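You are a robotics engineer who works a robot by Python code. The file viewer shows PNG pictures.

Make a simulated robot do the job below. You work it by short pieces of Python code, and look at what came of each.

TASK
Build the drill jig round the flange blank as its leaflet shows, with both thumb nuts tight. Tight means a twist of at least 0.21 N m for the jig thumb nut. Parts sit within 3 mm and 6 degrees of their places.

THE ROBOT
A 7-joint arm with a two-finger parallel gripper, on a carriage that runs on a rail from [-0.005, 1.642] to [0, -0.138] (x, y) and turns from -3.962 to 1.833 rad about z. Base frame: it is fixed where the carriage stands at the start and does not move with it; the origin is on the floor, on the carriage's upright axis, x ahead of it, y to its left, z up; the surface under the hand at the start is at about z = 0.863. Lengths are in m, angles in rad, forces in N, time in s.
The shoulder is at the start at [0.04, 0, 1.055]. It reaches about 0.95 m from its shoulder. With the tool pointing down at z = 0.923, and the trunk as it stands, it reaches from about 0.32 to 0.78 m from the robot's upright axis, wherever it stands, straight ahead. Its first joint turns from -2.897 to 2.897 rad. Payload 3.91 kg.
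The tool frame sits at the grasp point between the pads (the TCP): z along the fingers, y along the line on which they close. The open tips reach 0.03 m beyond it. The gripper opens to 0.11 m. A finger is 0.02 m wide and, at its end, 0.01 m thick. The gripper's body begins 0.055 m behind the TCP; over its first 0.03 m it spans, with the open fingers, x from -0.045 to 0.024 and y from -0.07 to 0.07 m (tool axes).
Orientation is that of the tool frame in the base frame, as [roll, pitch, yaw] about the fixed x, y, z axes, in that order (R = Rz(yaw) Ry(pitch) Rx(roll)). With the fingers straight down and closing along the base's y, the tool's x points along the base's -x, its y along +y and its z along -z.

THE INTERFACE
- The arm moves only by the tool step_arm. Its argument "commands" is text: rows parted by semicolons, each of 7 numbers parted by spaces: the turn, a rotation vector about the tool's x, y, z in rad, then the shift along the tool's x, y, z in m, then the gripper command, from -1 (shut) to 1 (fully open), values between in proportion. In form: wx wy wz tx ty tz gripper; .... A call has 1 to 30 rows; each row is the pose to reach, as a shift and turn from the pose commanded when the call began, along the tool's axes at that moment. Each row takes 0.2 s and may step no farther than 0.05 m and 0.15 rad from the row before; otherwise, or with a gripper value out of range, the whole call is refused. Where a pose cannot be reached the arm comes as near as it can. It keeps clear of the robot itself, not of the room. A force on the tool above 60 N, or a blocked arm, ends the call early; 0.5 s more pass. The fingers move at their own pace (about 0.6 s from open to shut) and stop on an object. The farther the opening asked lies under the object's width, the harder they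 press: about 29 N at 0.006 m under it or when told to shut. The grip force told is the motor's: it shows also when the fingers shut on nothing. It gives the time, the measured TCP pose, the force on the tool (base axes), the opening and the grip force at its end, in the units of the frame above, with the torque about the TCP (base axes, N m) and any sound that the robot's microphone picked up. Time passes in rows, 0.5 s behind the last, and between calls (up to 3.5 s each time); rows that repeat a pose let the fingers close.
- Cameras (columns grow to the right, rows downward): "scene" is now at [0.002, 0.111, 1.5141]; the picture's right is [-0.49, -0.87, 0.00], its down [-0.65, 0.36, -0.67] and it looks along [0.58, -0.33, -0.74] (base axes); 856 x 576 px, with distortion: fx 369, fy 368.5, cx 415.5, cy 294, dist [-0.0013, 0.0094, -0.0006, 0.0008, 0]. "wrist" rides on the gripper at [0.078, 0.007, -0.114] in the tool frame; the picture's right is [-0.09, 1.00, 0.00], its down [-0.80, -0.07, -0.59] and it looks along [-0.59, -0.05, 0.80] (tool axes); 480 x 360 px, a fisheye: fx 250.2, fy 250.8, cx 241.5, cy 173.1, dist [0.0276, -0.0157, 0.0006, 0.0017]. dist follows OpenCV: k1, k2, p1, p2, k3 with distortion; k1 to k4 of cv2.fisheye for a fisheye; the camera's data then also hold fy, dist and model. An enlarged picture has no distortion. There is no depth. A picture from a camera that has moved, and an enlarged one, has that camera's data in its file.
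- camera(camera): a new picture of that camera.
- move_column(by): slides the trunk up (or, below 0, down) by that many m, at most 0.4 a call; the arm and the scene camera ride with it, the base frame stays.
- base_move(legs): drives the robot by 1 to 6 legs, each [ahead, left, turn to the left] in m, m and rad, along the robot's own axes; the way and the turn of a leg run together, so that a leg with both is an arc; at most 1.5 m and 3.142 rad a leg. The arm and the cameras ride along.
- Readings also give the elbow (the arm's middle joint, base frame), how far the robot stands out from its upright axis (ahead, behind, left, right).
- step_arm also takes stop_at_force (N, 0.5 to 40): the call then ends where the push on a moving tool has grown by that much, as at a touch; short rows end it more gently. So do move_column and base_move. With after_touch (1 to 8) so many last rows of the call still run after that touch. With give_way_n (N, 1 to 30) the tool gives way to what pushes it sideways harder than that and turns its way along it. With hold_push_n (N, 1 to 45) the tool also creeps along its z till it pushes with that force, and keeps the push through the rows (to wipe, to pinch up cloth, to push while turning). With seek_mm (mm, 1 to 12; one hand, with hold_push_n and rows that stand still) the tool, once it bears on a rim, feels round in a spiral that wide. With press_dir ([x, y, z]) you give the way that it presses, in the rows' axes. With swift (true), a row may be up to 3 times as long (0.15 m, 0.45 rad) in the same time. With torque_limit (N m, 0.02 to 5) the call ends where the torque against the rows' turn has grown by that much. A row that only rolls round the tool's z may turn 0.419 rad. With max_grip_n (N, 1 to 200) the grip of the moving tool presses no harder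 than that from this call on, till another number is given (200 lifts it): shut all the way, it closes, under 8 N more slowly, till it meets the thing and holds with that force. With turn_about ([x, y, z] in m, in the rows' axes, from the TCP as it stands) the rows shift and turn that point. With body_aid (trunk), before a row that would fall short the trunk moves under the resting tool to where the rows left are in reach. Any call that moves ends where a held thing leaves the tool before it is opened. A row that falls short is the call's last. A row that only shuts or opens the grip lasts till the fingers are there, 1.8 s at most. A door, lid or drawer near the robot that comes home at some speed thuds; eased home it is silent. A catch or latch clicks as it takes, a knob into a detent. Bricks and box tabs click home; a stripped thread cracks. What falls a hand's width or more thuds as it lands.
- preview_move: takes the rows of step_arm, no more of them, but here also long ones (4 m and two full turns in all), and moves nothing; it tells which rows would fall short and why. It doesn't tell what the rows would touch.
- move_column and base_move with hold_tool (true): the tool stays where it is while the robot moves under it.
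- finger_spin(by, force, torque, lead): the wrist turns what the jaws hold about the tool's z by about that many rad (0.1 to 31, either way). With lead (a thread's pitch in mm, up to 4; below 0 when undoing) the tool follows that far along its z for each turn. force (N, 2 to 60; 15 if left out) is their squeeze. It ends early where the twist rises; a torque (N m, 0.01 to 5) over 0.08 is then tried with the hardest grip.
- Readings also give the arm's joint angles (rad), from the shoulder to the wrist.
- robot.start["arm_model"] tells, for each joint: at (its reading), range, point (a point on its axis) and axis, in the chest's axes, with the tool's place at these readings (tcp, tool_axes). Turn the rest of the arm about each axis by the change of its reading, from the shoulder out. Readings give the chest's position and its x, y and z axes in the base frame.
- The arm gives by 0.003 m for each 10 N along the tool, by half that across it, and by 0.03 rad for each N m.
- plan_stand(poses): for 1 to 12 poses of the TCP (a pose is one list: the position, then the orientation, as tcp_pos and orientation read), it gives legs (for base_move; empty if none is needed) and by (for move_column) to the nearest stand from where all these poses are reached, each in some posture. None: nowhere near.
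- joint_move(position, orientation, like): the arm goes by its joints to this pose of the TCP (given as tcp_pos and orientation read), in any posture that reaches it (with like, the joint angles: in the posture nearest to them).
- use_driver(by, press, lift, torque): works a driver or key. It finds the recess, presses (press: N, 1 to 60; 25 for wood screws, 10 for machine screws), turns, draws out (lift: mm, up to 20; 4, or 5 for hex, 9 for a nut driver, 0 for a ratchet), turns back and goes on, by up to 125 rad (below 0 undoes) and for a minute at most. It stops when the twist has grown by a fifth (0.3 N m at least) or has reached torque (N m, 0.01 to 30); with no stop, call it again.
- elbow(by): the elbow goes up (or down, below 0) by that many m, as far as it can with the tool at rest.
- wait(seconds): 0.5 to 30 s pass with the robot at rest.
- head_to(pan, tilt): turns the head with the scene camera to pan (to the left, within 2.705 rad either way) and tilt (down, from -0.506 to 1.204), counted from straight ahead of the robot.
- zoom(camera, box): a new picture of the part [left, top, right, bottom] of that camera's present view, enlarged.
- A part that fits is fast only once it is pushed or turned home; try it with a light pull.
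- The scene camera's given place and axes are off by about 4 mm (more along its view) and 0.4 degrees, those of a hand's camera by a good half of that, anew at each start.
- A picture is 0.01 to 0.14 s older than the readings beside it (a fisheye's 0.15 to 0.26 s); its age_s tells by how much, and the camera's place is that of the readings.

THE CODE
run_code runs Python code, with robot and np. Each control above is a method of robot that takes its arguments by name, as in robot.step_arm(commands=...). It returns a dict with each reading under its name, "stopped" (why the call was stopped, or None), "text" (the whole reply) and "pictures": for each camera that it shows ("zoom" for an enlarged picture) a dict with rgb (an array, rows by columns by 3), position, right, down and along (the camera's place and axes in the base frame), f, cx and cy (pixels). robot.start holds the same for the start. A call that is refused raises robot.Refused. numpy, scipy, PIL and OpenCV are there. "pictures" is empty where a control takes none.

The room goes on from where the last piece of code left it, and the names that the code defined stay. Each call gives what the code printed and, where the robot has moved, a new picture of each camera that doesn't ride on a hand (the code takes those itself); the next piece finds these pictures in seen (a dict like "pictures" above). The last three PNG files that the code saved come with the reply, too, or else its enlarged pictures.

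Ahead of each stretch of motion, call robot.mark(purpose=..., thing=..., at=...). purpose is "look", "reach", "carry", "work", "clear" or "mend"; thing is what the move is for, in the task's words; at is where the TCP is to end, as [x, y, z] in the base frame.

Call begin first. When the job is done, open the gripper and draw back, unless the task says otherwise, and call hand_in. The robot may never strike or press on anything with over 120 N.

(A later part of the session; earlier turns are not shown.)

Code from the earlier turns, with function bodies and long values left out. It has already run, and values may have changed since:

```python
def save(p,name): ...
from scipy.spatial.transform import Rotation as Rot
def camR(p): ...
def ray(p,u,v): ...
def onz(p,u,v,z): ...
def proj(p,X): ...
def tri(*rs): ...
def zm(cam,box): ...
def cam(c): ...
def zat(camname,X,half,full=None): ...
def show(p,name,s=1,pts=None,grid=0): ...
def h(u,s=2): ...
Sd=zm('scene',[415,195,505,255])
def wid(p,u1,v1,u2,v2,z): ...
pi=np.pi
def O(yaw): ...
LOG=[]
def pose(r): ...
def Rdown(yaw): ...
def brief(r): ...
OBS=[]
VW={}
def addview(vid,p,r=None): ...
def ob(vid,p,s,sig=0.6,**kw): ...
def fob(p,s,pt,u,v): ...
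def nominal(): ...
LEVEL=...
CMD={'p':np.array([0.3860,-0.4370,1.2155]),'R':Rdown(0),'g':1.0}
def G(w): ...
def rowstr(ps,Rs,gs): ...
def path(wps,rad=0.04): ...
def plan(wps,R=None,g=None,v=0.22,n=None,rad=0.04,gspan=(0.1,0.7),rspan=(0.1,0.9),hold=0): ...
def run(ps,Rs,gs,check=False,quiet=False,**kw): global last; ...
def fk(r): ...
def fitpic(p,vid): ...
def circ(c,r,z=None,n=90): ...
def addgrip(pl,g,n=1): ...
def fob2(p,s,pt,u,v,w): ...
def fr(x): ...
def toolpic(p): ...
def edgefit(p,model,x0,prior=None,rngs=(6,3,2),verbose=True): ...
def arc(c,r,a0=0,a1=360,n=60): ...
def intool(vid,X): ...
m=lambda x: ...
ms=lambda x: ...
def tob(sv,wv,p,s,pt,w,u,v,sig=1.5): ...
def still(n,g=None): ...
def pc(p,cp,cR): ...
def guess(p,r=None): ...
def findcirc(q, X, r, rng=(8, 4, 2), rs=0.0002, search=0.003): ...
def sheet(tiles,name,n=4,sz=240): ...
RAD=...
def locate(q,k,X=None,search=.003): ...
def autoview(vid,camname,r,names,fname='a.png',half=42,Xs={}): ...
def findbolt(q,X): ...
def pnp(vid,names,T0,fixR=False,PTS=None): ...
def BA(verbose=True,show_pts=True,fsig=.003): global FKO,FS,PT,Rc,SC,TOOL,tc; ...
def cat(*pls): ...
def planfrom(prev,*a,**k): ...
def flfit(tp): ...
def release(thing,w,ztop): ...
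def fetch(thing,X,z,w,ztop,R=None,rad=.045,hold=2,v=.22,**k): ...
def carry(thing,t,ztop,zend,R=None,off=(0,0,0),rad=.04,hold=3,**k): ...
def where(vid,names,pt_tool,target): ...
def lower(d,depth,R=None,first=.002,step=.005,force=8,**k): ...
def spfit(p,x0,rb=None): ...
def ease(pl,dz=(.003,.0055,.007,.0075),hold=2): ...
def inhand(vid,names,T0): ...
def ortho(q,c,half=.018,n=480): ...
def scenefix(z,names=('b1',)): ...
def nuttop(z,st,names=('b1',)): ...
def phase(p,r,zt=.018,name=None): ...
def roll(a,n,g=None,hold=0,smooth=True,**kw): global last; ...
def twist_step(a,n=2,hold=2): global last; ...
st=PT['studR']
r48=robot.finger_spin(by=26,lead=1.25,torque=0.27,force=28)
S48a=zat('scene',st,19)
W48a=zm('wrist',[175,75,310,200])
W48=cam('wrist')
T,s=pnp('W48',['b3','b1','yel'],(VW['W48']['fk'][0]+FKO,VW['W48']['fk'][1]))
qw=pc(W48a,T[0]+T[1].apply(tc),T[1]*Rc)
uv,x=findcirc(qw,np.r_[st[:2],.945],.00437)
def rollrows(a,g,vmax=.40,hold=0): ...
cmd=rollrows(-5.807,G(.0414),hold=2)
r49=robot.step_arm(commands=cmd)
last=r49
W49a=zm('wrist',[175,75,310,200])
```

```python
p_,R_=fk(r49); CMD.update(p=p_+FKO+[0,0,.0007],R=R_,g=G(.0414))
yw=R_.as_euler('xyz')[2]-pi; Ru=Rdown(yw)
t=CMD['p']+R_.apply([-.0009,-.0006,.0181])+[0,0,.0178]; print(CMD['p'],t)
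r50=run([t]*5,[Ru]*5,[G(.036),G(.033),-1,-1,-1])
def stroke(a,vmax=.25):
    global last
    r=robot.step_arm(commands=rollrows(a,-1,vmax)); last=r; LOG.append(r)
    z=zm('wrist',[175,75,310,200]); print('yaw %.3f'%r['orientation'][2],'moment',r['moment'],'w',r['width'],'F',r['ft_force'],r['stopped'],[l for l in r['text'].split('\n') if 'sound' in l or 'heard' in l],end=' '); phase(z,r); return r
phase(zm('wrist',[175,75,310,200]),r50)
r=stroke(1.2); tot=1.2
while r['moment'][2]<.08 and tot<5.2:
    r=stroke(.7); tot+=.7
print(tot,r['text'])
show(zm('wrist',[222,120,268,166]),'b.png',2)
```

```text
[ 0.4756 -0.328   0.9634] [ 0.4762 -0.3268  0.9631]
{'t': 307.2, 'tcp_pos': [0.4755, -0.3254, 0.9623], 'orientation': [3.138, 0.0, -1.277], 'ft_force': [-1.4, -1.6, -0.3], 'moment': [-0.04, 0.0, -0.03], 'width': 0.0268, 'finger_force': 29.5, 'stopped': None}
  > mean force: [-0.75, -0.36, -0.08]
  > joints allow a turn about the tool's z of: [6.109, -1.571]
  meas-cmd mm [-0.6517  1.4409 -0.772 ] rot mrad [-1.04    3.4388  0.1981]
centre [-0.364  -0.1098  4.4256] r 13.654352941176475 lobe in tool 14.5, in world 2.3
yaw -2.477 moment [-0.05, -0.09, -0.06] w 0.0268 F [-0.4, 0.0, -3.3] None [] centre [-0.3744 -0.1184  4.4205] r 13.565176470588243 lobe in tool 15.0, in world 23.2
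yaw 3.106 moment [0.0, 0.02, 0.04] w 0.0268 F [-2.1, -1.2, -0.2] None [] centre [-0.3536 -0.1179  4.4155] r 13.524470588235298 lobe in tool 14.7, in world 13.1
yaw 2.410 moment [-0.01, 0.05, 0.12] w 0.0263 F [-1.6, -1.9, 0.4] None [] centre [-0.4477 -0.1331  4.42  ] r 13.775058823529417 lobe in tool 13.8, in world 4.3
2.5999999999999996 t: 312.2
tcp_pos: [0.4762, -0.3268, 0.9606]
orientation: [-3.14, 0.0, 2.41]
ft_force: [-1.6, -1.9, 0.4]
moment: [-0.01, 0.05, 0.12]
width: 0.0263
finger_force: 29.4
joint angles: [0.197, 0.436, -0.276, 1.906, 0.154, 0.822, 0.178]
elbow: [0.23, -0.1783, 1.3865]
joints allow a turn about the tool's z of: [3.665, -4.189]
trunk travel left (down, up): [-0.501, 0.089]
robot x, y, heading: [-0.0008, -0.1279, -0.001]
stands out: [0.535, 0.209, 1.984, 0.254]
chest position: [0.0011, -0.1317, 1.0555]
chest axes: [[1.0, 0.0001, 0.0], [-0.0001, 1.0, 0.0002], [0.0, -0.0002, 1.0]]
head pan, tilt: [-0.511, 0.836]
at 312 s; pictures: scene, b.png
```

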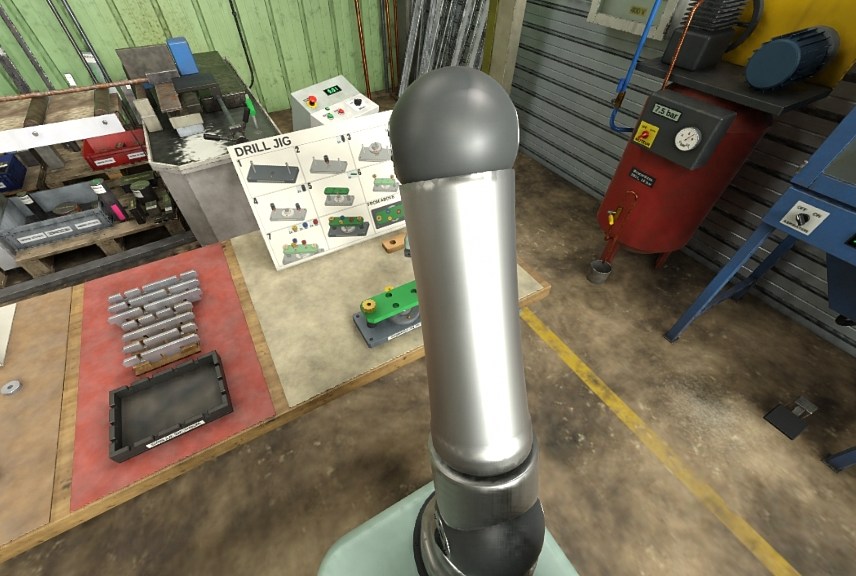

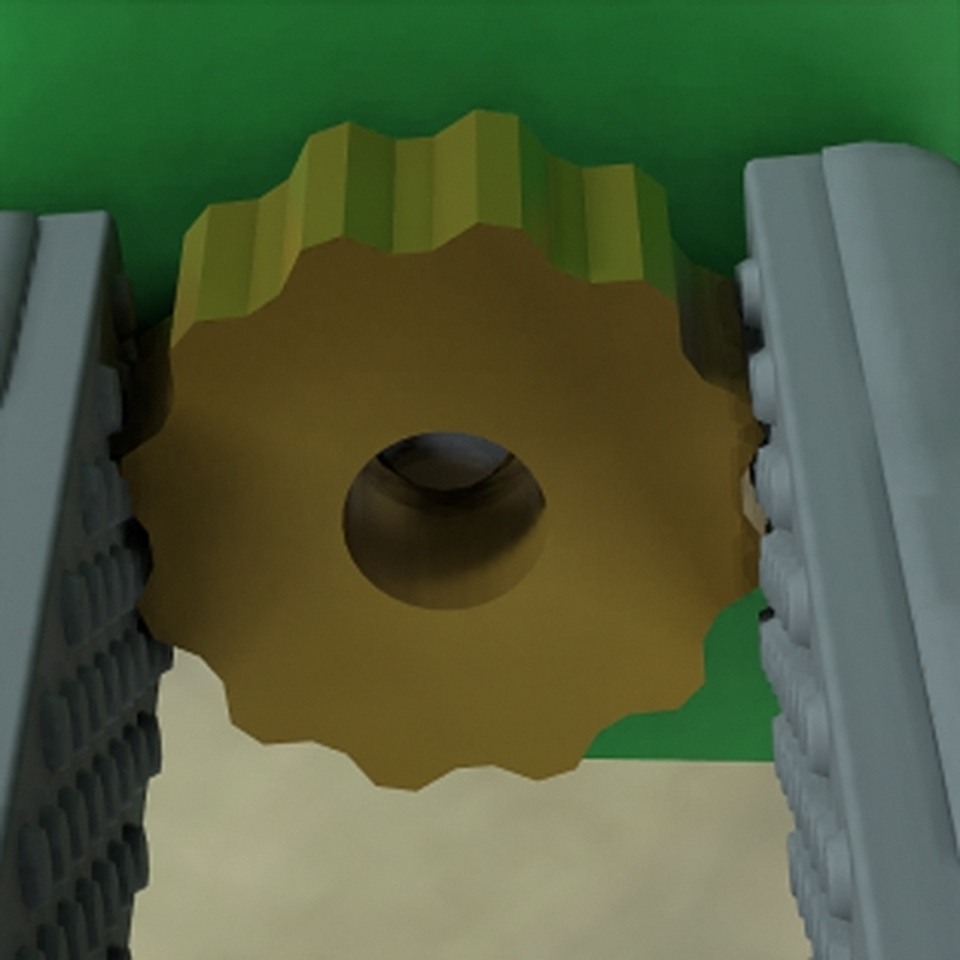

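```python
r=twist_step(.45,n=7,hold=1)
for i in range(4):
    if r['moment'][2]>=.31: break
    r=twist_step(float(np.clip((.34-r['moment'][2])/.3,.1,.3)),n=4,hold=1)
r51=r; print(r['text'])
show(zm('wrist',[222,120,268,166]),'b.png',2)
```

```text
yaw 1.967 moment [-0.05, 0.02, 0.38] w 0.0267 F [0.1, -3.6, -0.7] None [] centre [-0.8959 -0.1097  4.4164] r 13.648705882352946 lobe in tool 8.1, in world 14.7
t: 313.8
tcp_pos: [0.4754, -0.3258, 0.962]
orientation: [-3.136, -0.001, 1.967]
ft_force: [0.1, -3.6, -0.7]
moment: [-0.05, 0.02, 0.38]
width: 0.0267
finger_force: 29.0
joint angles: [0.117, 0.447, -0.374, 1.906, 0.209, 0.833, 0.574]
elbow: [0.232, -0.1705, 1.3829]
joints allow a turn about the tool's z of: [3.142, -4.712]
trunk travel left (down, up): [-0.501, 0.089]
robot x, y, heading: [-0.0008, -0.128, -0.001]
stands out: [0.537, 0.209, 1.984, 0.252]
chest position: [0.0014, -0.1319, 1.0554]
chest axes: [[1.0, 0.0, -0.0003], [0.0, 1.0, 0.0003], [0.0003, -0.0003, 1.0]]
head pan, tilt: [-0.511, 0.836]
at 314 s; pictures: scene, b.png
```

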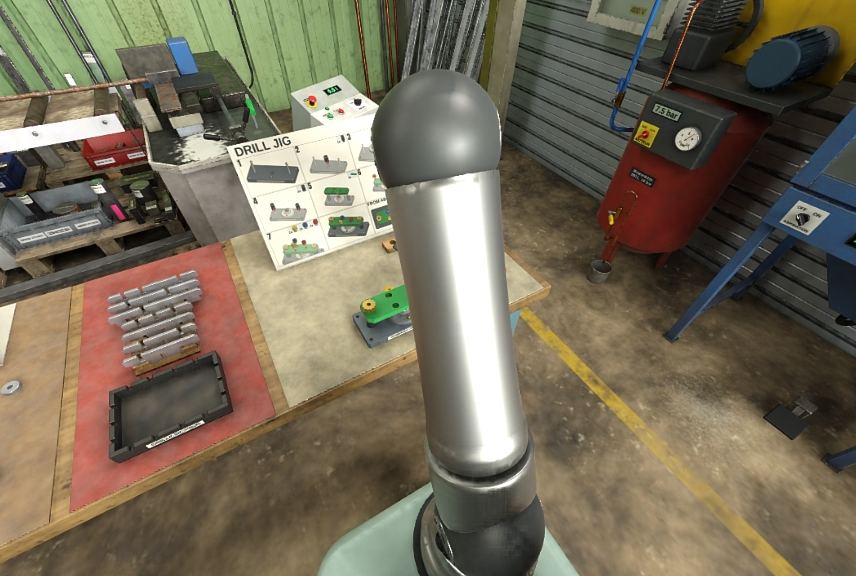

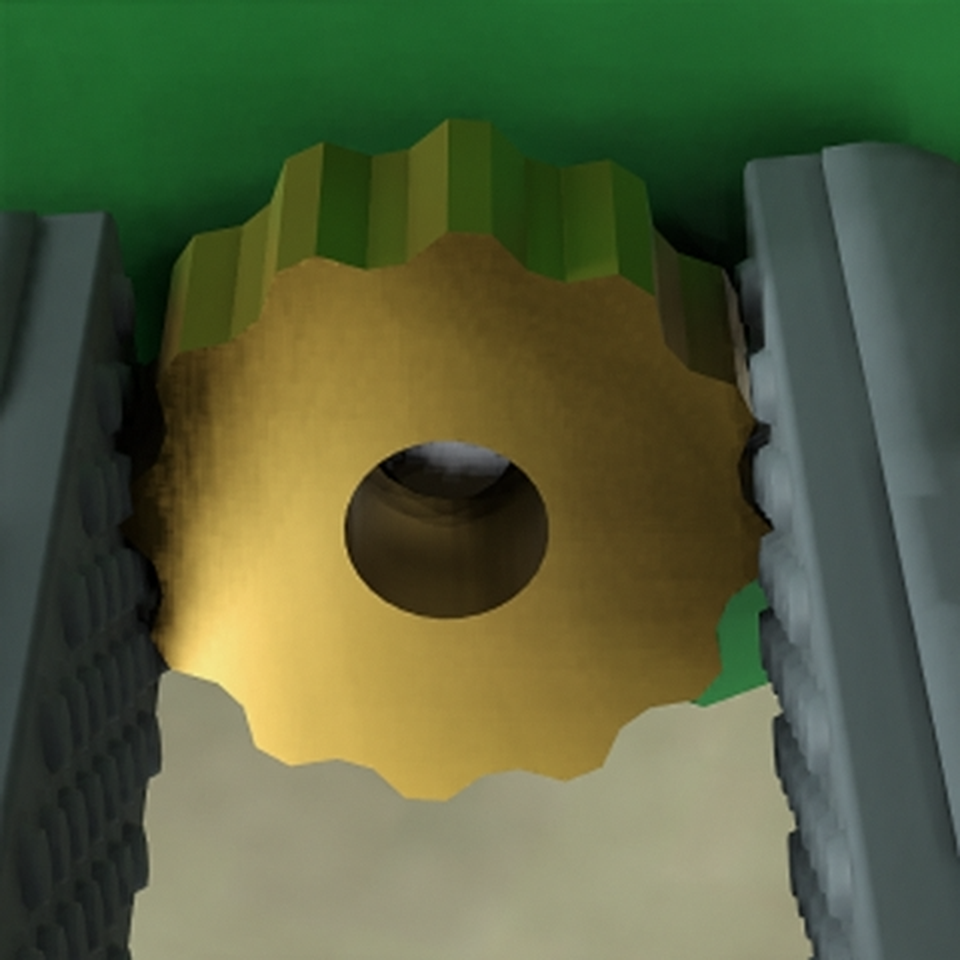

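```python
CMD['g']=-1
robot.mark(purpose='clear',thing='thumb nut',at=[.4762,-.3272,1.0])
r52=robot.step_arm(commands='0 0 0 0 0 0 %.4f'%G(.04)); last=r52; brief(r52)
p_,R_=fk(r52); CMD.update(p=p_+FKO+[0,0,.0007],R=R_,g=G(.04)); print(CMD['p'],R_.as_euler('xyz'))
LEVEL+= [('ha','hb'),('ha','hc')]
for k in('W32','W35','W36','W43','W47'): VW[k]['loose']=2
OBS[:]=[o for o in OBS if not((o[0]=='W36' and o[1]=='yel') or (o[0]=='W43' and o[1]=='b4'))]
BA()
b=PT['blue']; q=fitpic(Sd,'S0')
im=show(q,'a.png',5,np.vstack([circ(b,.0105,n=150),circ(b,.0105,b[2]-.012,n=150),circ(b,.007,.864,n=150),circ(b,.006,.8621,n=150)])); im.crop((2250,1950,2950,2700)).save('a.png')
```

```text
{'t': 315.0, 'tcp_pos': [0.4766, -0.3269, 0.963], 'orientation': [-3.135, -0.001, 1.959], 'ft_force': [-0.1, -0.2, -0.1], 'moment': [0.01, -0.04, 0.0], 'width': 0.0405, 'finger_force': 0.1, 'stopped': None}
  > mean force: [0.17, -0.59, -0.93]
  > joints allow a turn about the tool's z of: [3.142, -4.712]
[ 0.4759 -0.3259  0.9625] [-3.1353 -0.0009  1.9578]
cost 94.9 rms 0.49 worst [('W0', 'dowel', 2.4), ('W1', 'dowel', 1.7), ('W0', 'pin', 1.3), ('W4', 'dowel', 1.3)]
wrist [ 0.0006 -0.0002 -0.0023 -0.0025 -0.003  -0.0017] scene [ 0.0011  0.0024 -0.0033  0.0049 -0.0027  0.0017] fg [0.0001 0.     0.0001] fs [ 0.0001 -0.0006] fko [ 0.0006  0.0001 -0.0001] studs 0.1520
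W36 tool [ 0.4753 -0.1745  0.9684] -fk mm [0.5879 0.7986 0.2384] rot [-0.2404 -0.2528  1.3259]
W43 tool [ 0.467  -0.4698  0.8973] -fk mm [0.5117 0.5296 0.2265] rot [ 0.8196 -0.0527 -1.857 ]
W44 tool [ 0.4708 -0.4702  0.8969] -fk mm [ 0.6777 -0.1941  0.4732] rot [-0.4851  0.3326  0.4734]
W46 tool [ 0.4762 -0.3286  0.9743] -fk mm [0.4139 0.2276 0.5801] rot [ 0.5852  0.5779 -0.5837]
W47 tool [ 0.4763 -0.3271  0.9683] -fk mm [ 0.8824 -0.2428  1.1993] rot [ 0.3956 -0.2113 -0.2376]
W48 tool [ 0.476  -0.3274  0.9626] -fk mm [0.5246 0.3505 0.697 ] rot [0.2421 0.0926 0.6935]
{'studL': [0.4758, -0.1751, 0.9372], 'studR': [0.4762, -0.3271, 0.9372], 'dowel': [0.447, -0.2512, 0.8913], 'yel': [0.5441, -0.2521, 0.8863], 'nut1': [0.6016, -0.2477, 0.8793], 'blue': [0.5958, -0.3867, 0.8863], 'flhub': [0.4486, 0.0398, 0.887], 'flhole': [0.4201, 0.0415, 0.8724], 'pl1': [0.5477, 0.0999, 0.8745], 'pla': [0.5624, 0.0473, 0.8744], 'plb': [0.5901, 0.0655, 0.8745], 'plc': [0.6052, 0.0123, 0.8745], 'pl2': [0.6311, -0.0271, 0.8744], 'pin': [0.6562, -0.4748, 0.9096], 'r1': [0.7014, -0.4654, 0.8785], 'r2': [0.7014, -0.4253, 0.8785], 'r3': [0.7012, -0.3854, 0.8785], 'r4': [0.7008, -0.3402, 0.8788], 'red': [0.4681, -0.5239, 0.8863], 'nut2': [0.4709, -0.4701, 0.8793], 'sp2': [0.5272, -0.4297, 0.9005], 'sp1': [0.7047, -0.1612, 0.9005], 'b4': [0.4404, -0.345, 0.8788], 'b3': [0.5123, -0.345, 0.8788], 'b2': [0.4398, -0.1571, 0.8786], 'b1': [0.5117, -0.157, 0.8787], 'hole': [0.4758, -0.251, 0.8783], 'ha': [0.4596, -0.2275, 0.928], 'hb': [0.4927, -0.2275, 0.928], 'hc': [0.4762, -0.2804, 0.928], 'nL': [0.4758, -0.1751, 0.945]}
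at 315 s; pictures: scene, a.png
```

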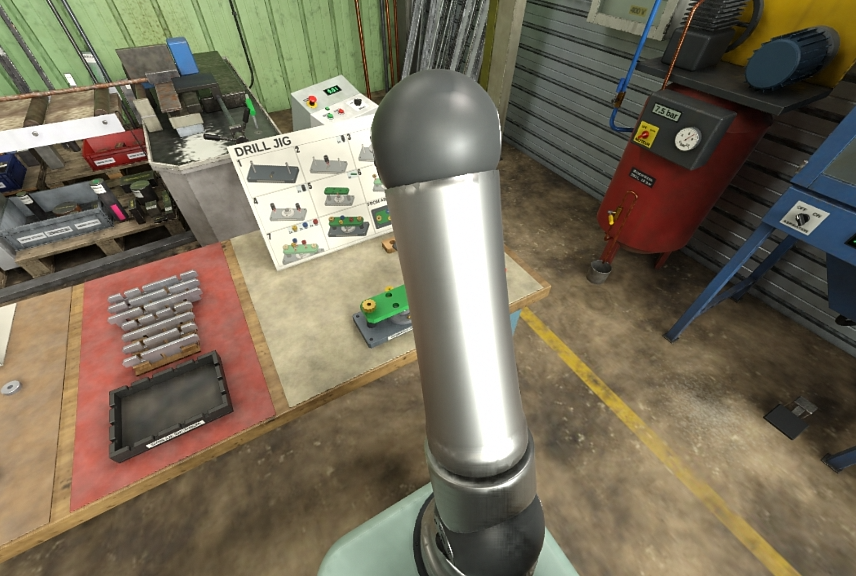

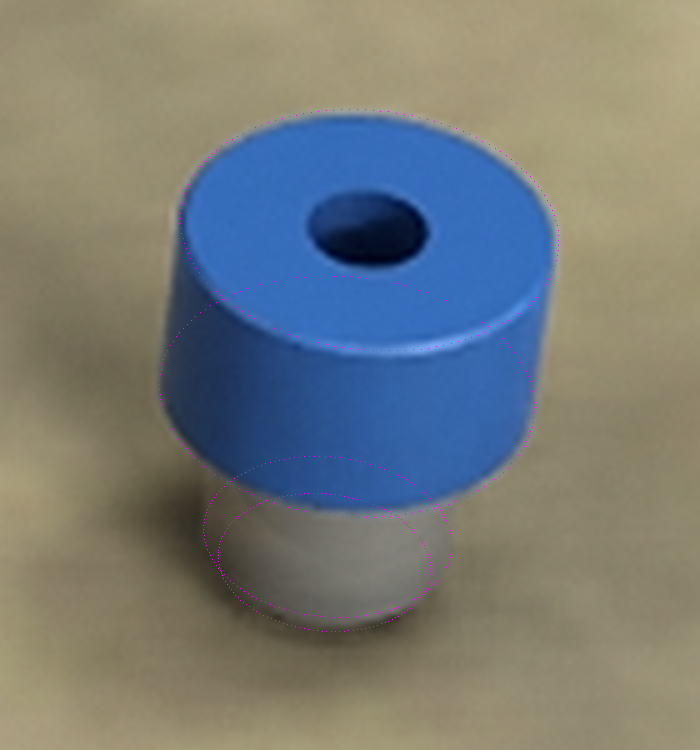

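```python
def reach(thing,X,z,ztop,R,w,rspan=(.05,.85),rad=.04):
    c=CMD['p'].copy(); robot.mark(purpose='reach',thing=thing,at=[X[0],X[1],z])
    pl=plan([[c[0],c[1],ztop],[X[0],X[1],ztop],[X[0],X[1],z+.006]],R=R,g=G(w),rad=rad,gspan=(.35,.65),rspan=rspan)
    return ease(pl,dz=(.003,.005,.006),hold=2)
pl=reach('yellow drill bush',PT['yel'],.9063,1.0,Rdown(0),.038,rad=.035); print(np.round(np.array(pl[0]),3))
r53=run(*pl)
W53=cam('wrist'); show(W53,'b.png',2)
autoview('W53','wrist',r53,['yel','hb','hc','nL'],half=42); print(fk(r53)[0],r53['joint angles'])
T,s=pnp('W53',['yel','hb','hc','nL'],(VW['W53']['fk'][0]+FKO,VW['W53']['fk'][1])); bt=T[1].inv().apply(PT['yel']-T[0]); print(s.x*1e3,np.abs(s.fun).max(),bt,'act-cmd',(T[0]-CMD['p'])*1e3,'rot err',(T[1]*CMD['R'].inv()).as_rotvec()*1e3)
```

```text
[[ 0.476 -0.326  0.965]
 [ 0.476 -0.326  0.971]
 [ 0.476 -0.325  0.981]
 [ 0.481 -0.321  0.992]
 [ 0.49  -0.311  0.999]
 [ 0.501 -0.298  1.   ]
 [ 0.514 -0.285  1.   ]
 [ 0.526 -0.271  0.999]
 [ 0.538 -0.259  0.992]
 [ 0.543 -0.253  0.976]
 [ 0.544 -0.252  0.959]
 [ 0.544 -0.252  0.944]
 [ 0.544 -0.252  0.931]
 [ 0.544 -0.252  0.921]
 [ 0.544 -0.252  0.915]
 [ 0.544 -0.252  0.912]
 [ 0.544 -0.252  0.909]
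 [ 0.544 -0.252  0.907]
 [ 0.544 -0.252  0.906]
 [ 0.544 -0.252  0.906]
 [ 0.544 -0.252  0.906]]
{'t': 319.3, 'tcp_pos': [0.5447, -0.2535, 0.9081], 'orientation': [3.137, 0.004, 3.136], 'ft_force': [-0.3, -0.4, 0.2], 'moment': [0.0, 0.0, 0.05], 'width': 0.0386, 'finger_force': 0.0, 'stopped': None}
  > mean force: [0.18, 0.31, -0.17]
  > joints allow a turn about the tool's z of: [4.014, -3.665]
  meas-cmd mm [ 0.6104 -1.3511  1.8   ] rot mrad [ 4.5815 -4.0128 -5.5835]
[ 0.544  -0.2532  0.9074] [0.178, 0.595, -0.08, 1.794, 0.072, 0.754, -0.291]
[ 0.2773 -0.6633  0.5287 -1.0619 -1.5146  0.3439] 0.5048813006407494 [0.0009 0.0015 0.0215] act-cmd [ 0.7536 -1.5872  1.5166] rot err [ 2.8288 -4.0909 -5.4597]
at 319 s; pictures: scene, b.png, a.png
```

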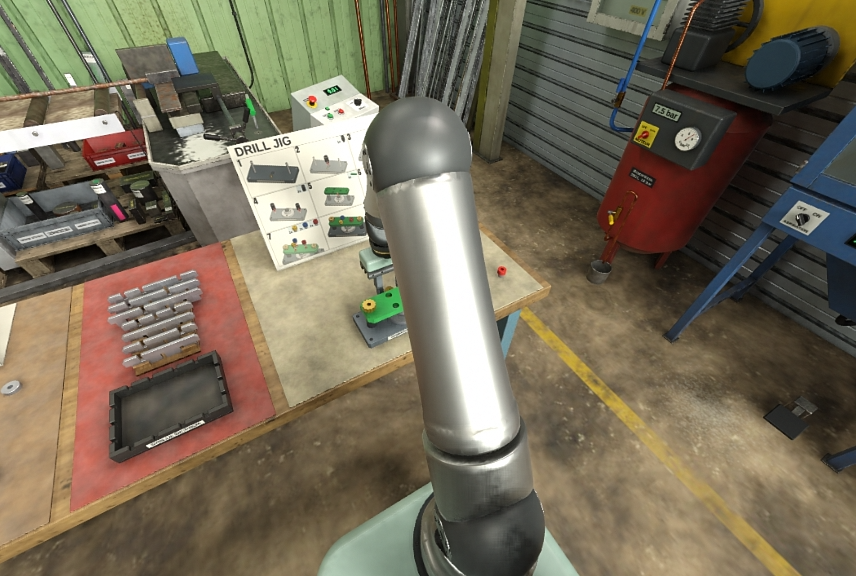

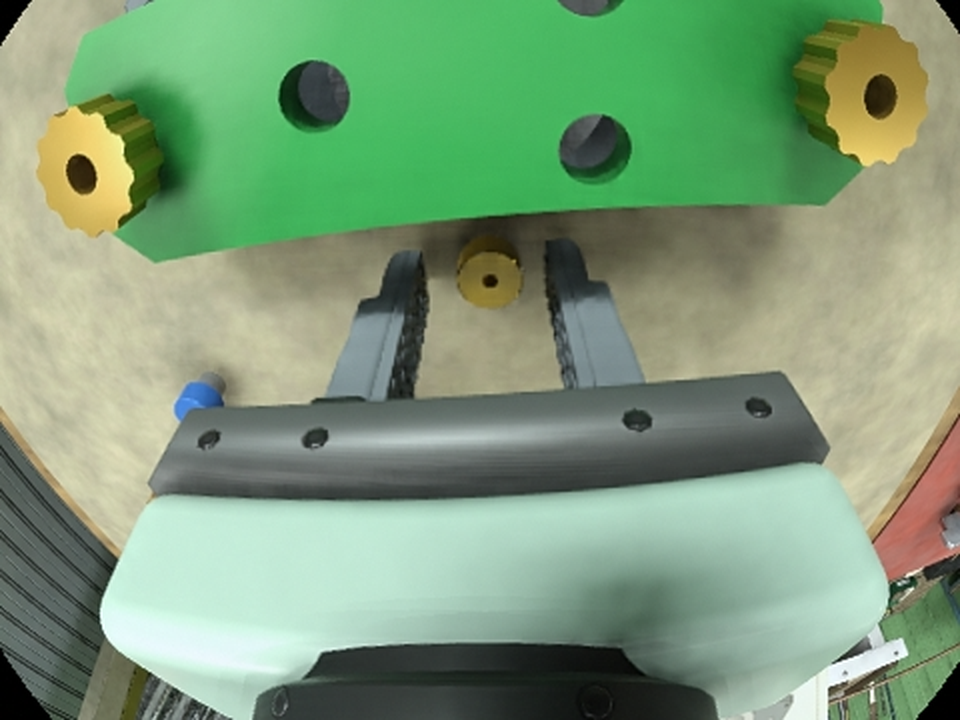

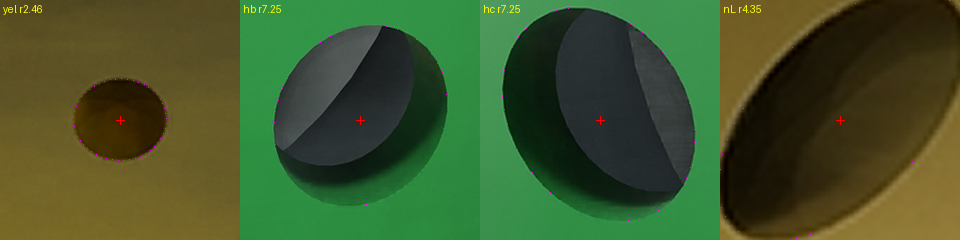

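```python
PT['nR']=np.r_[PT['studR'][:2],.945]; RAD['nR']=.00437
# bring the tracked command in line with where the hand really is
CMD['R']=Rot.from_rotvec([.001,-.002,-.005])*CMD['R']; CMD['p']=CMD['p']+[.0005,-.001,.0012]
c=CMD['p']+[-.0005,.0012,-.0012]
r54=run([c]*4,[Rdown(0)]*4,[G(.033),G(.028),G(.013),G(.013)])
def bushinhand(vid,r,names,key):
    autoview(vid,'wrist',r,names,half=42)
    T,s=pnp(vid,names,(VW[vid]['fk'][0]+FKO,VW[vid]['fk'][1])); zt=T[1].inv().apply(PT[key]-T[0]); print('pnp-fk',s.x*1e3,'res',np.abs(s.fun).max(),'unmoved in tool',zt,'act-cmd',(T[0]-CMD['p'])*1e3,'rot',(T[1]*CMD['R'].inv()).as_rotvec()*1e3)
    z=zm('wrist',[205,100,285,180]); tp=toolpic(z); _,x=findcirc(tp,np.array([zt[0],0,zt[2]]),RAD[key]); print('in hand',x*1e3)
    show(tp,'b.png',2,np.vstack([circ([x[0],x[1],zt[2]],.0102,n=150),circ([x[0],x[1],zt[2]+.012],.0104,n=150),circ([x[0],x[1],zt[2]+.0235],.007,n=150)]))
    return np.array([x[0],x[1],zt[2]])
RAD['yel']=.00246
bh=bushinhand('W54',r54,['hb','hc','nL','nR'],'yel')
```

```text
{'t': 320.5, 'tcp_pos': [0.545, -0.2527, 0.9059], 'orientation': [3.138, 0.003, -3.138], 'ft_force': [0.3, 0.2, 0.9], 'moment': [-0.01, -0.01, -0.02], 'width': 0.0198, 'finger_force': 29.1, 'stopped': None}
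  > mean force: [0.01, 0.1, 0.42]
  > joints allow a turn about the tool's z of: [4.014, -3.665]
  meas-cmd mm [ 0.9104 -0.7511 -0.4   ] rot mrad [ 3.598  -2.9935  3.598 ]
pnp-fk [-0.1214 -0.3085  0.0247  0.0954  0.0199 -0.0295] res 0.35803687936156187 unmoved in tool [ 0.0005 -0.      0.0194] act-cmd [ 0.4444 -0.2596 -0.6197] rot [ 3.7063 -3.3414  3.9955]
in hand [ 0.532  -0.0267  2.4759]
at 321 s; pictures: scene, a.png, b.png
```

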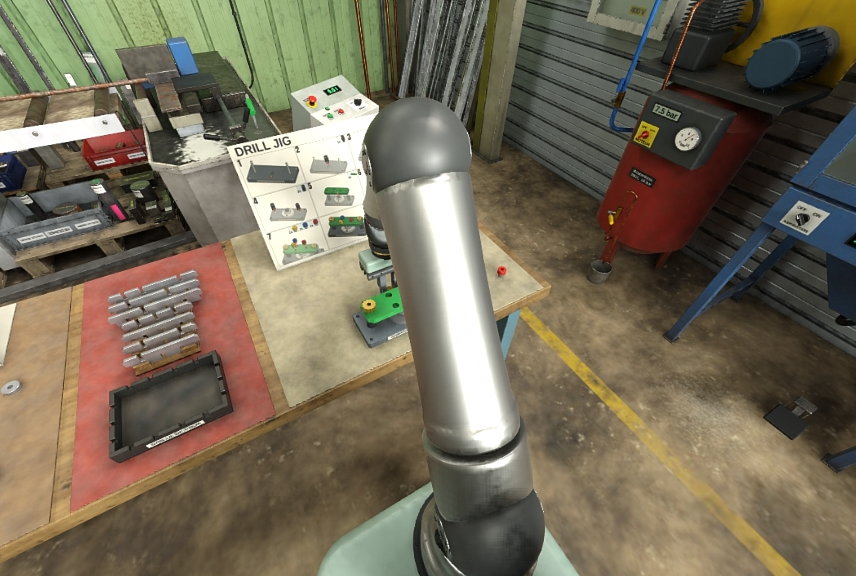

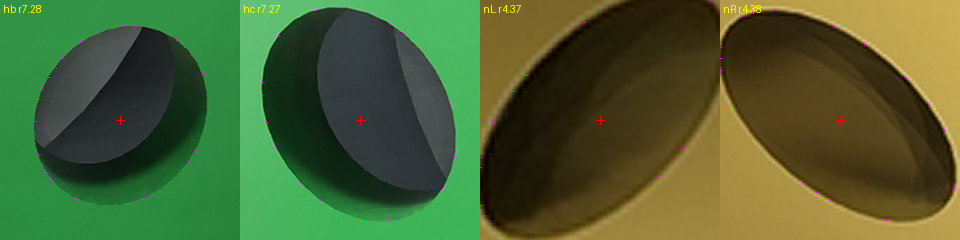

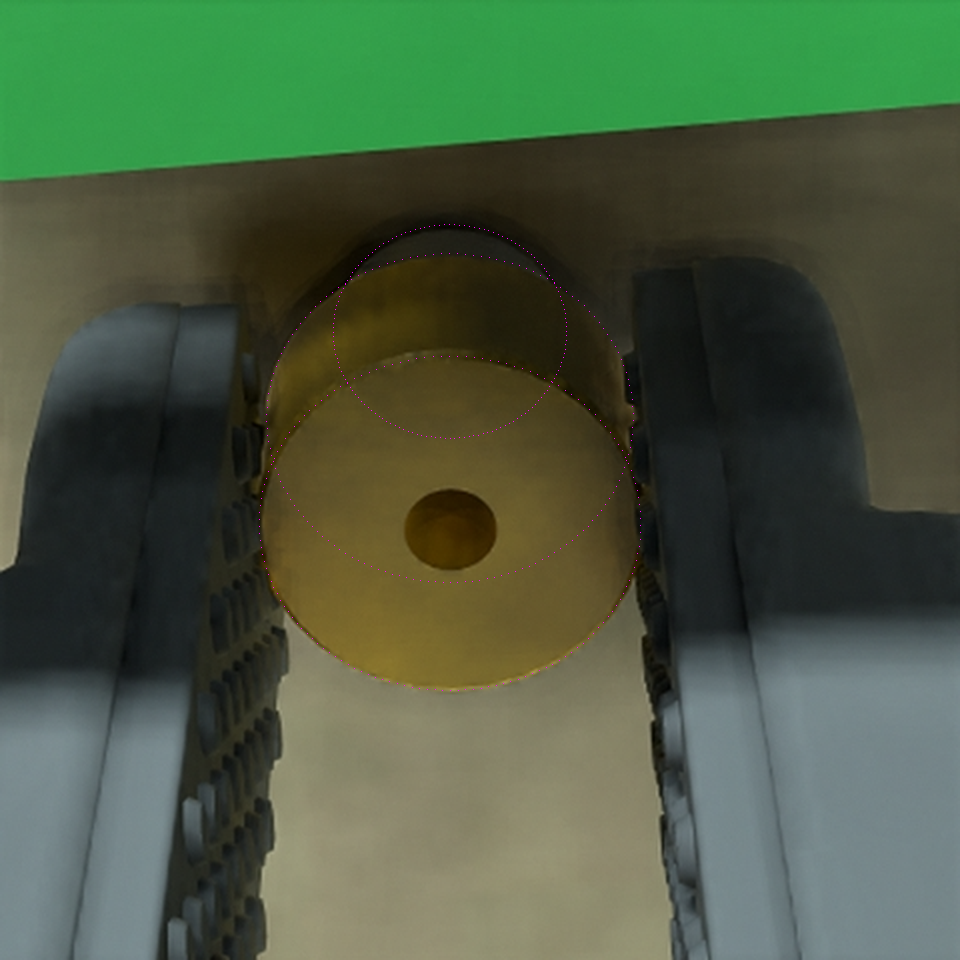

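```python
def bushcarry(thing,hk,bh,off=(.0003,0,0),R=None):
    R=R or Rdown(0); H=PT[hk]; t=H-R.apply([bh[0],bh[1],0]); t[2]=H[2]+bh[2]+.024+.0025+.0075
    return ease(carry(thing,t,.996,H[2]+bh[2]+.012,R=R,off=off,hold=0,rad=.035))
pl=bushcarry('yellow drill bush','ha',bh); print(np.round(np.array(pl[0]),4))
r55=run(*pl)
W55=cam('wrist'); show(W55,'b.png',2)
autoview('W55','wrist',r55,['b2','b4','nL','nR','hc'])
T,d=where('W55',['b2','b4','nL','nR','hc'],bh+[0,0,.024],PT['ha'])
```

```text
[[ 0.5441 -0.2519  0.9159]
 [ 0.5441 -0.2519  0.9405]
 [ 0.5426 -0.2515  0.9741]
 [ 0.517  -0.2441  0.9956]
 [ 0.4847 -0.2347  0.9958]
 [ 0.462  -0.2281  0.9903]
 [ 0.4598 -0.2275  0.9814]
 [ 0.4598 -0.2275  0.9784]
 [ 0.4598 -0.2275  0.9759]
 [ 0.4598 -0.2275  0.9744]
 [ 0.4598 -0.2275  0.9739]
 [ 0.4598 -0.2275  0.9739]
 [ 0.4598 -0.2275  0.9739]]
{'t': 323.2, 'tcp_pos': [0.4615, -0.2274, 0.9741], 'orientation': [3.138, 0.003, -3.138], 'ft_force': [-0.7, -0.1, -0.3], 'moment': [0.01, 0.03, 0.06], 'width': 0.0198, 'finger_force': 28.8, 'stopped': None}
  > mean force: [-0.37, 0.56, -0.08]
  > joints allow a turn about the tool's z of: [4.189, -3.665]
  meas-cmd mm [1.6979 0.1169 0.184 ] rot mrad [ 3.598  -2.9935  3.598 ]
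pnp-fk [ 0.6741 -0.0137  0.1631 -0.252   0.8983  1.0299] res 0.45 tool [ 0.4609 -0.2275  0.973 ] act-cmd [ 1.1019  0.0421 -0.8969] rot err [ 3.7029 -3.5007  3.7555]
to go mm [-0.9536 -0.201  -1.6017]
at 323 s; pictures: scene, b.png, a.png
```

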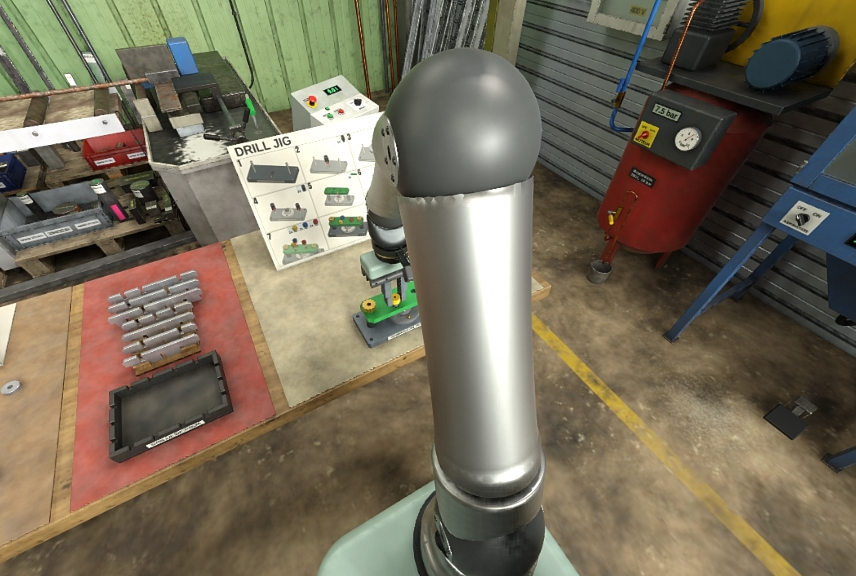

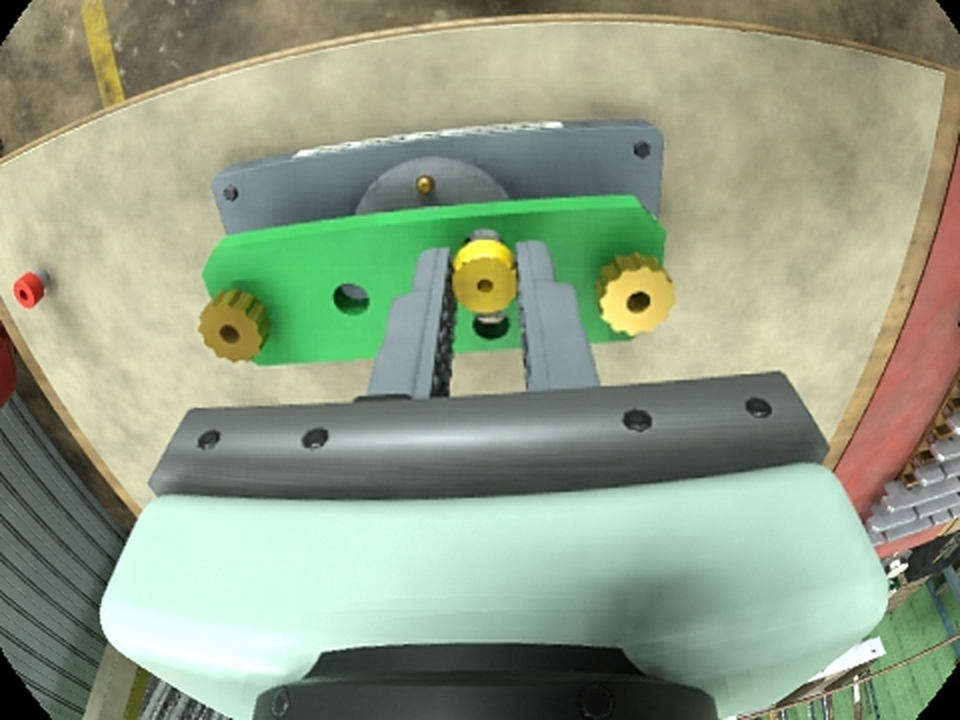

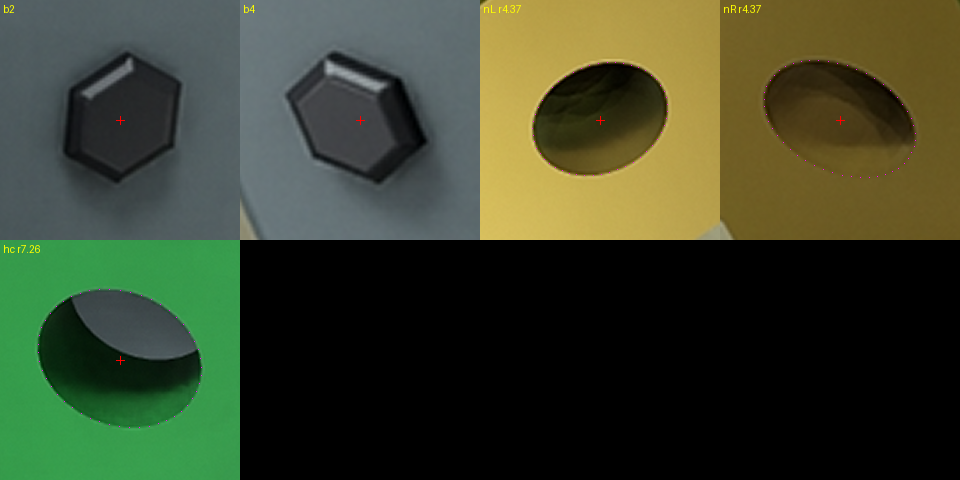

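```python
r56=lower([-.0011,-.0002],.017,first=.0006,step=.002,force=8)
S56a=zat('scene',PT['ha']+[0,0,.01],19); show(S56a,'c.png',1.3)
autoview('W56','wrist',r56,['b2','b4','nL','nR','hc'])
T,d=where('W56',['b2','b4','nL','nR','hc'],bh+[0,0,.024],PT['ha'])
```

```text
{'t': 325.0, 'tcp_pos': [0.4582, -0.2279, 0.9716], 'orientation': [3.138, 0.001, -3.138], 'ft_force': [-0.9, -0.5, -0.3], 'moment': [0.03, 0.01, -0.01], 'width': 0.0197, 'finger_force': 28.5, 'stopped': "stopped in row 6: the force on the tool changed by as much as was asked; the commanded pose now lies on the row's line, as far along as the tool got"}
  > joints allow a turn about the tool's z of: [4.189, -3.665]
  > stopped in row 6: the force on the tool changed by as much as was asked; the commanded pose now lies on the row's line, as far along as the tool got
  meas-cmd mm [-0.5021 -0.1831 14.684 ] rot mrad [ 3.5944 -0.9935  3.5944]
fk [ 0.4579 -0.2288  0.9709]
pnp-fk [ 0.5943  0.5028  0.5379 -0.1981 -0.5139  2.0222] res 0.67 tool [ 0.4585 -0.2283  0.9715] act-cmd [-0.2439 -0.5352  0.5379] rot err [ 3.4711 -2.8524  3.6313]
to go mm [ 1.5203  0.5863 -0.0361]
at 325 s; pictures: scene, c.png, a.png
```

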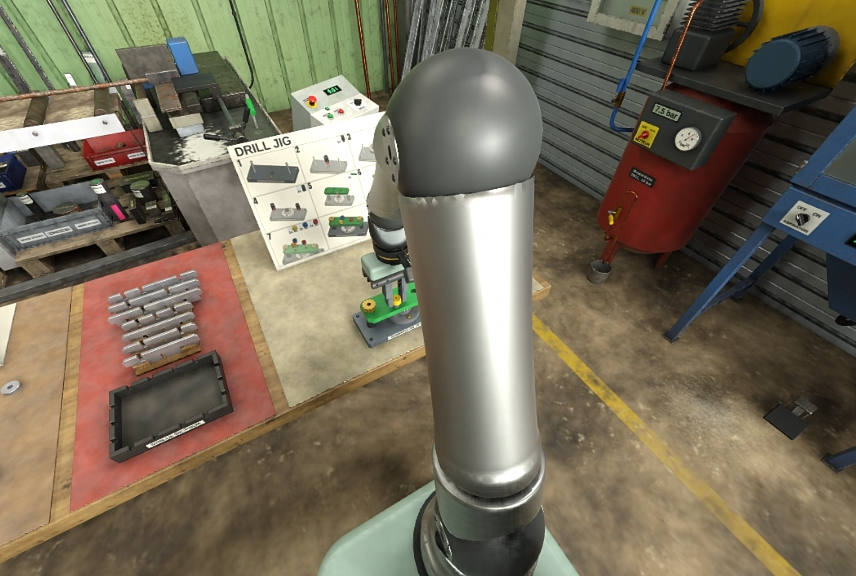

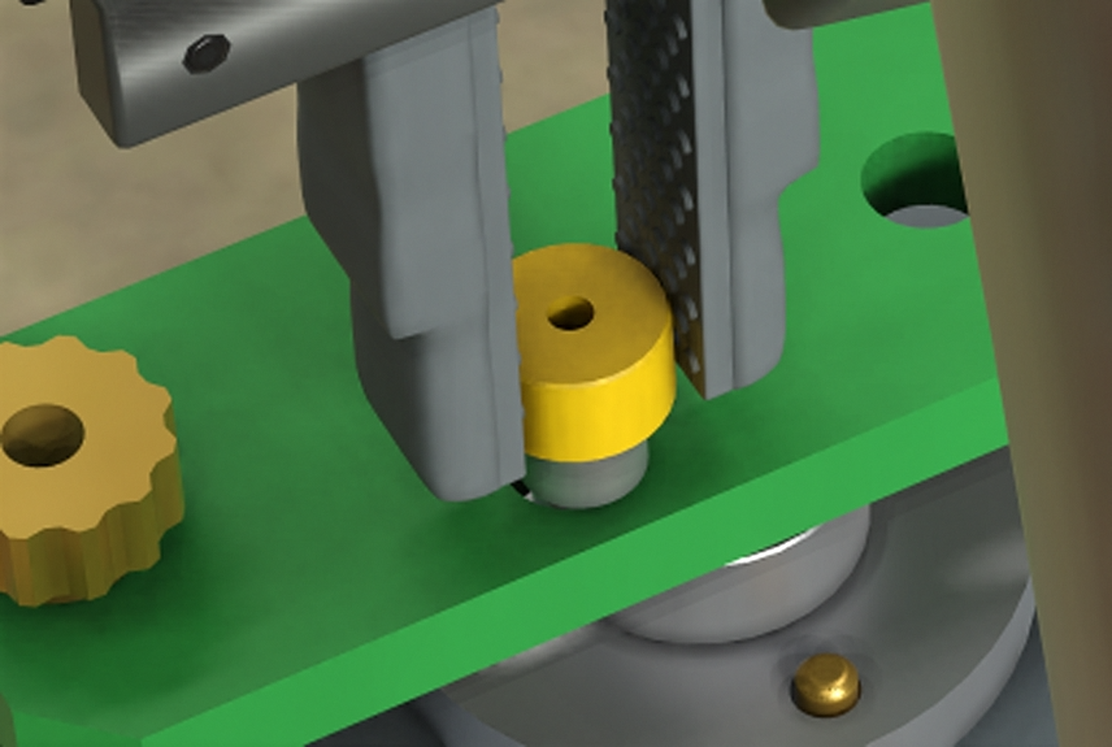

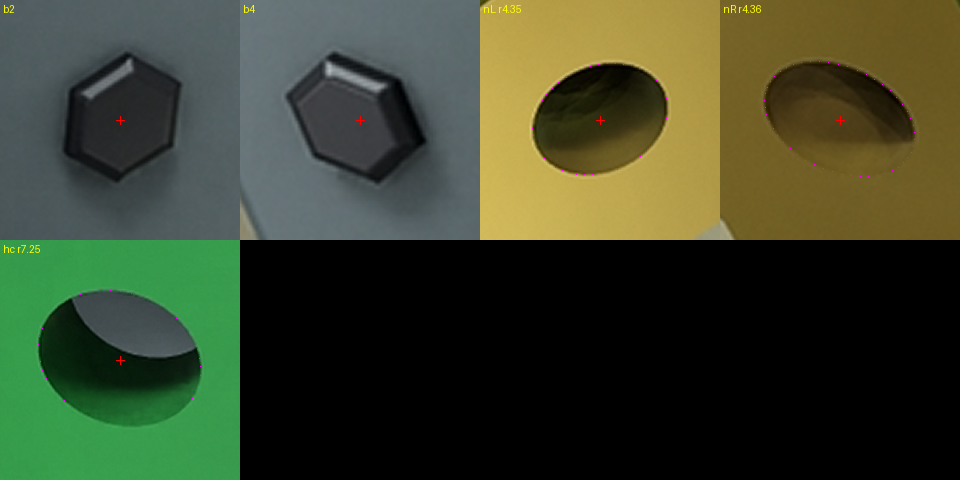

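```python
robot.mark(purpose='work',thing='yellow drill bush',at=[.460,-.2275,.9595])
r57=run(*still(5),hold_push_n=12,seek_mm=3); print(fk(r57)[0])
S57a=zat('scene',PT['ha']+[0,0,.01],19); show(S57a,'c.png',1.3)
autoview('W57','wrist',r57,['b2','b4','nL','nR','hc'])
T,d=where('W57',['b2','b4','nL','nR','hc'],bh+[0,0,.012],PT['ha'])
show(zm('wrist',[205,100,285,180]),'b.png',2)
```

```text
{'t': 329.9, 'tcp_pos': [0.46, -0.2272, 0.9591], 'orientation': [3.141, 0.004, -3.138], 'ft_force': [0.3, 0.4, -0.2], 'moment': [-0.02, 0.02, -0.02], 'width': 0.0197, 'finger_force': 29.3, 'stopped': 'stopped in row 5: it sank and bears again, or is held from two sides; the commanded pose is now the measured one'}
  > mean force: [-0.62, -0.53, 6.15]
  > joints allow a turn about the tool's z of: [4.189, -3.665]
  > the tool went since the first touch: [0.0018, 0.0008, -0.0123]
  > stopped in row 5: it sank and bears again, or is held from two sides; the commanded pose is now the measured one
  meas-cmd mm [  1.2979   0.5169 -11.8154] rot mrad [ 0.5998 -3.9989  3.5938]
[ 0.46   -0.2276  0.9592]
pnp-fk [ 0.2956  0.1675 -0.2326  0.7103 -2.2393 -1.1847] res 0.75 tool [ 0.4602 -0.2274  0.959 ] act-cmd [ 0.2469 -0.2212 -0.0902] rot err [-0.7553 -4.2994  4.0345]
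to go mm [-0.2799 -0.0701  0.4081]
at 330 s; pictures: scene, c.png, a.png, b.png
```

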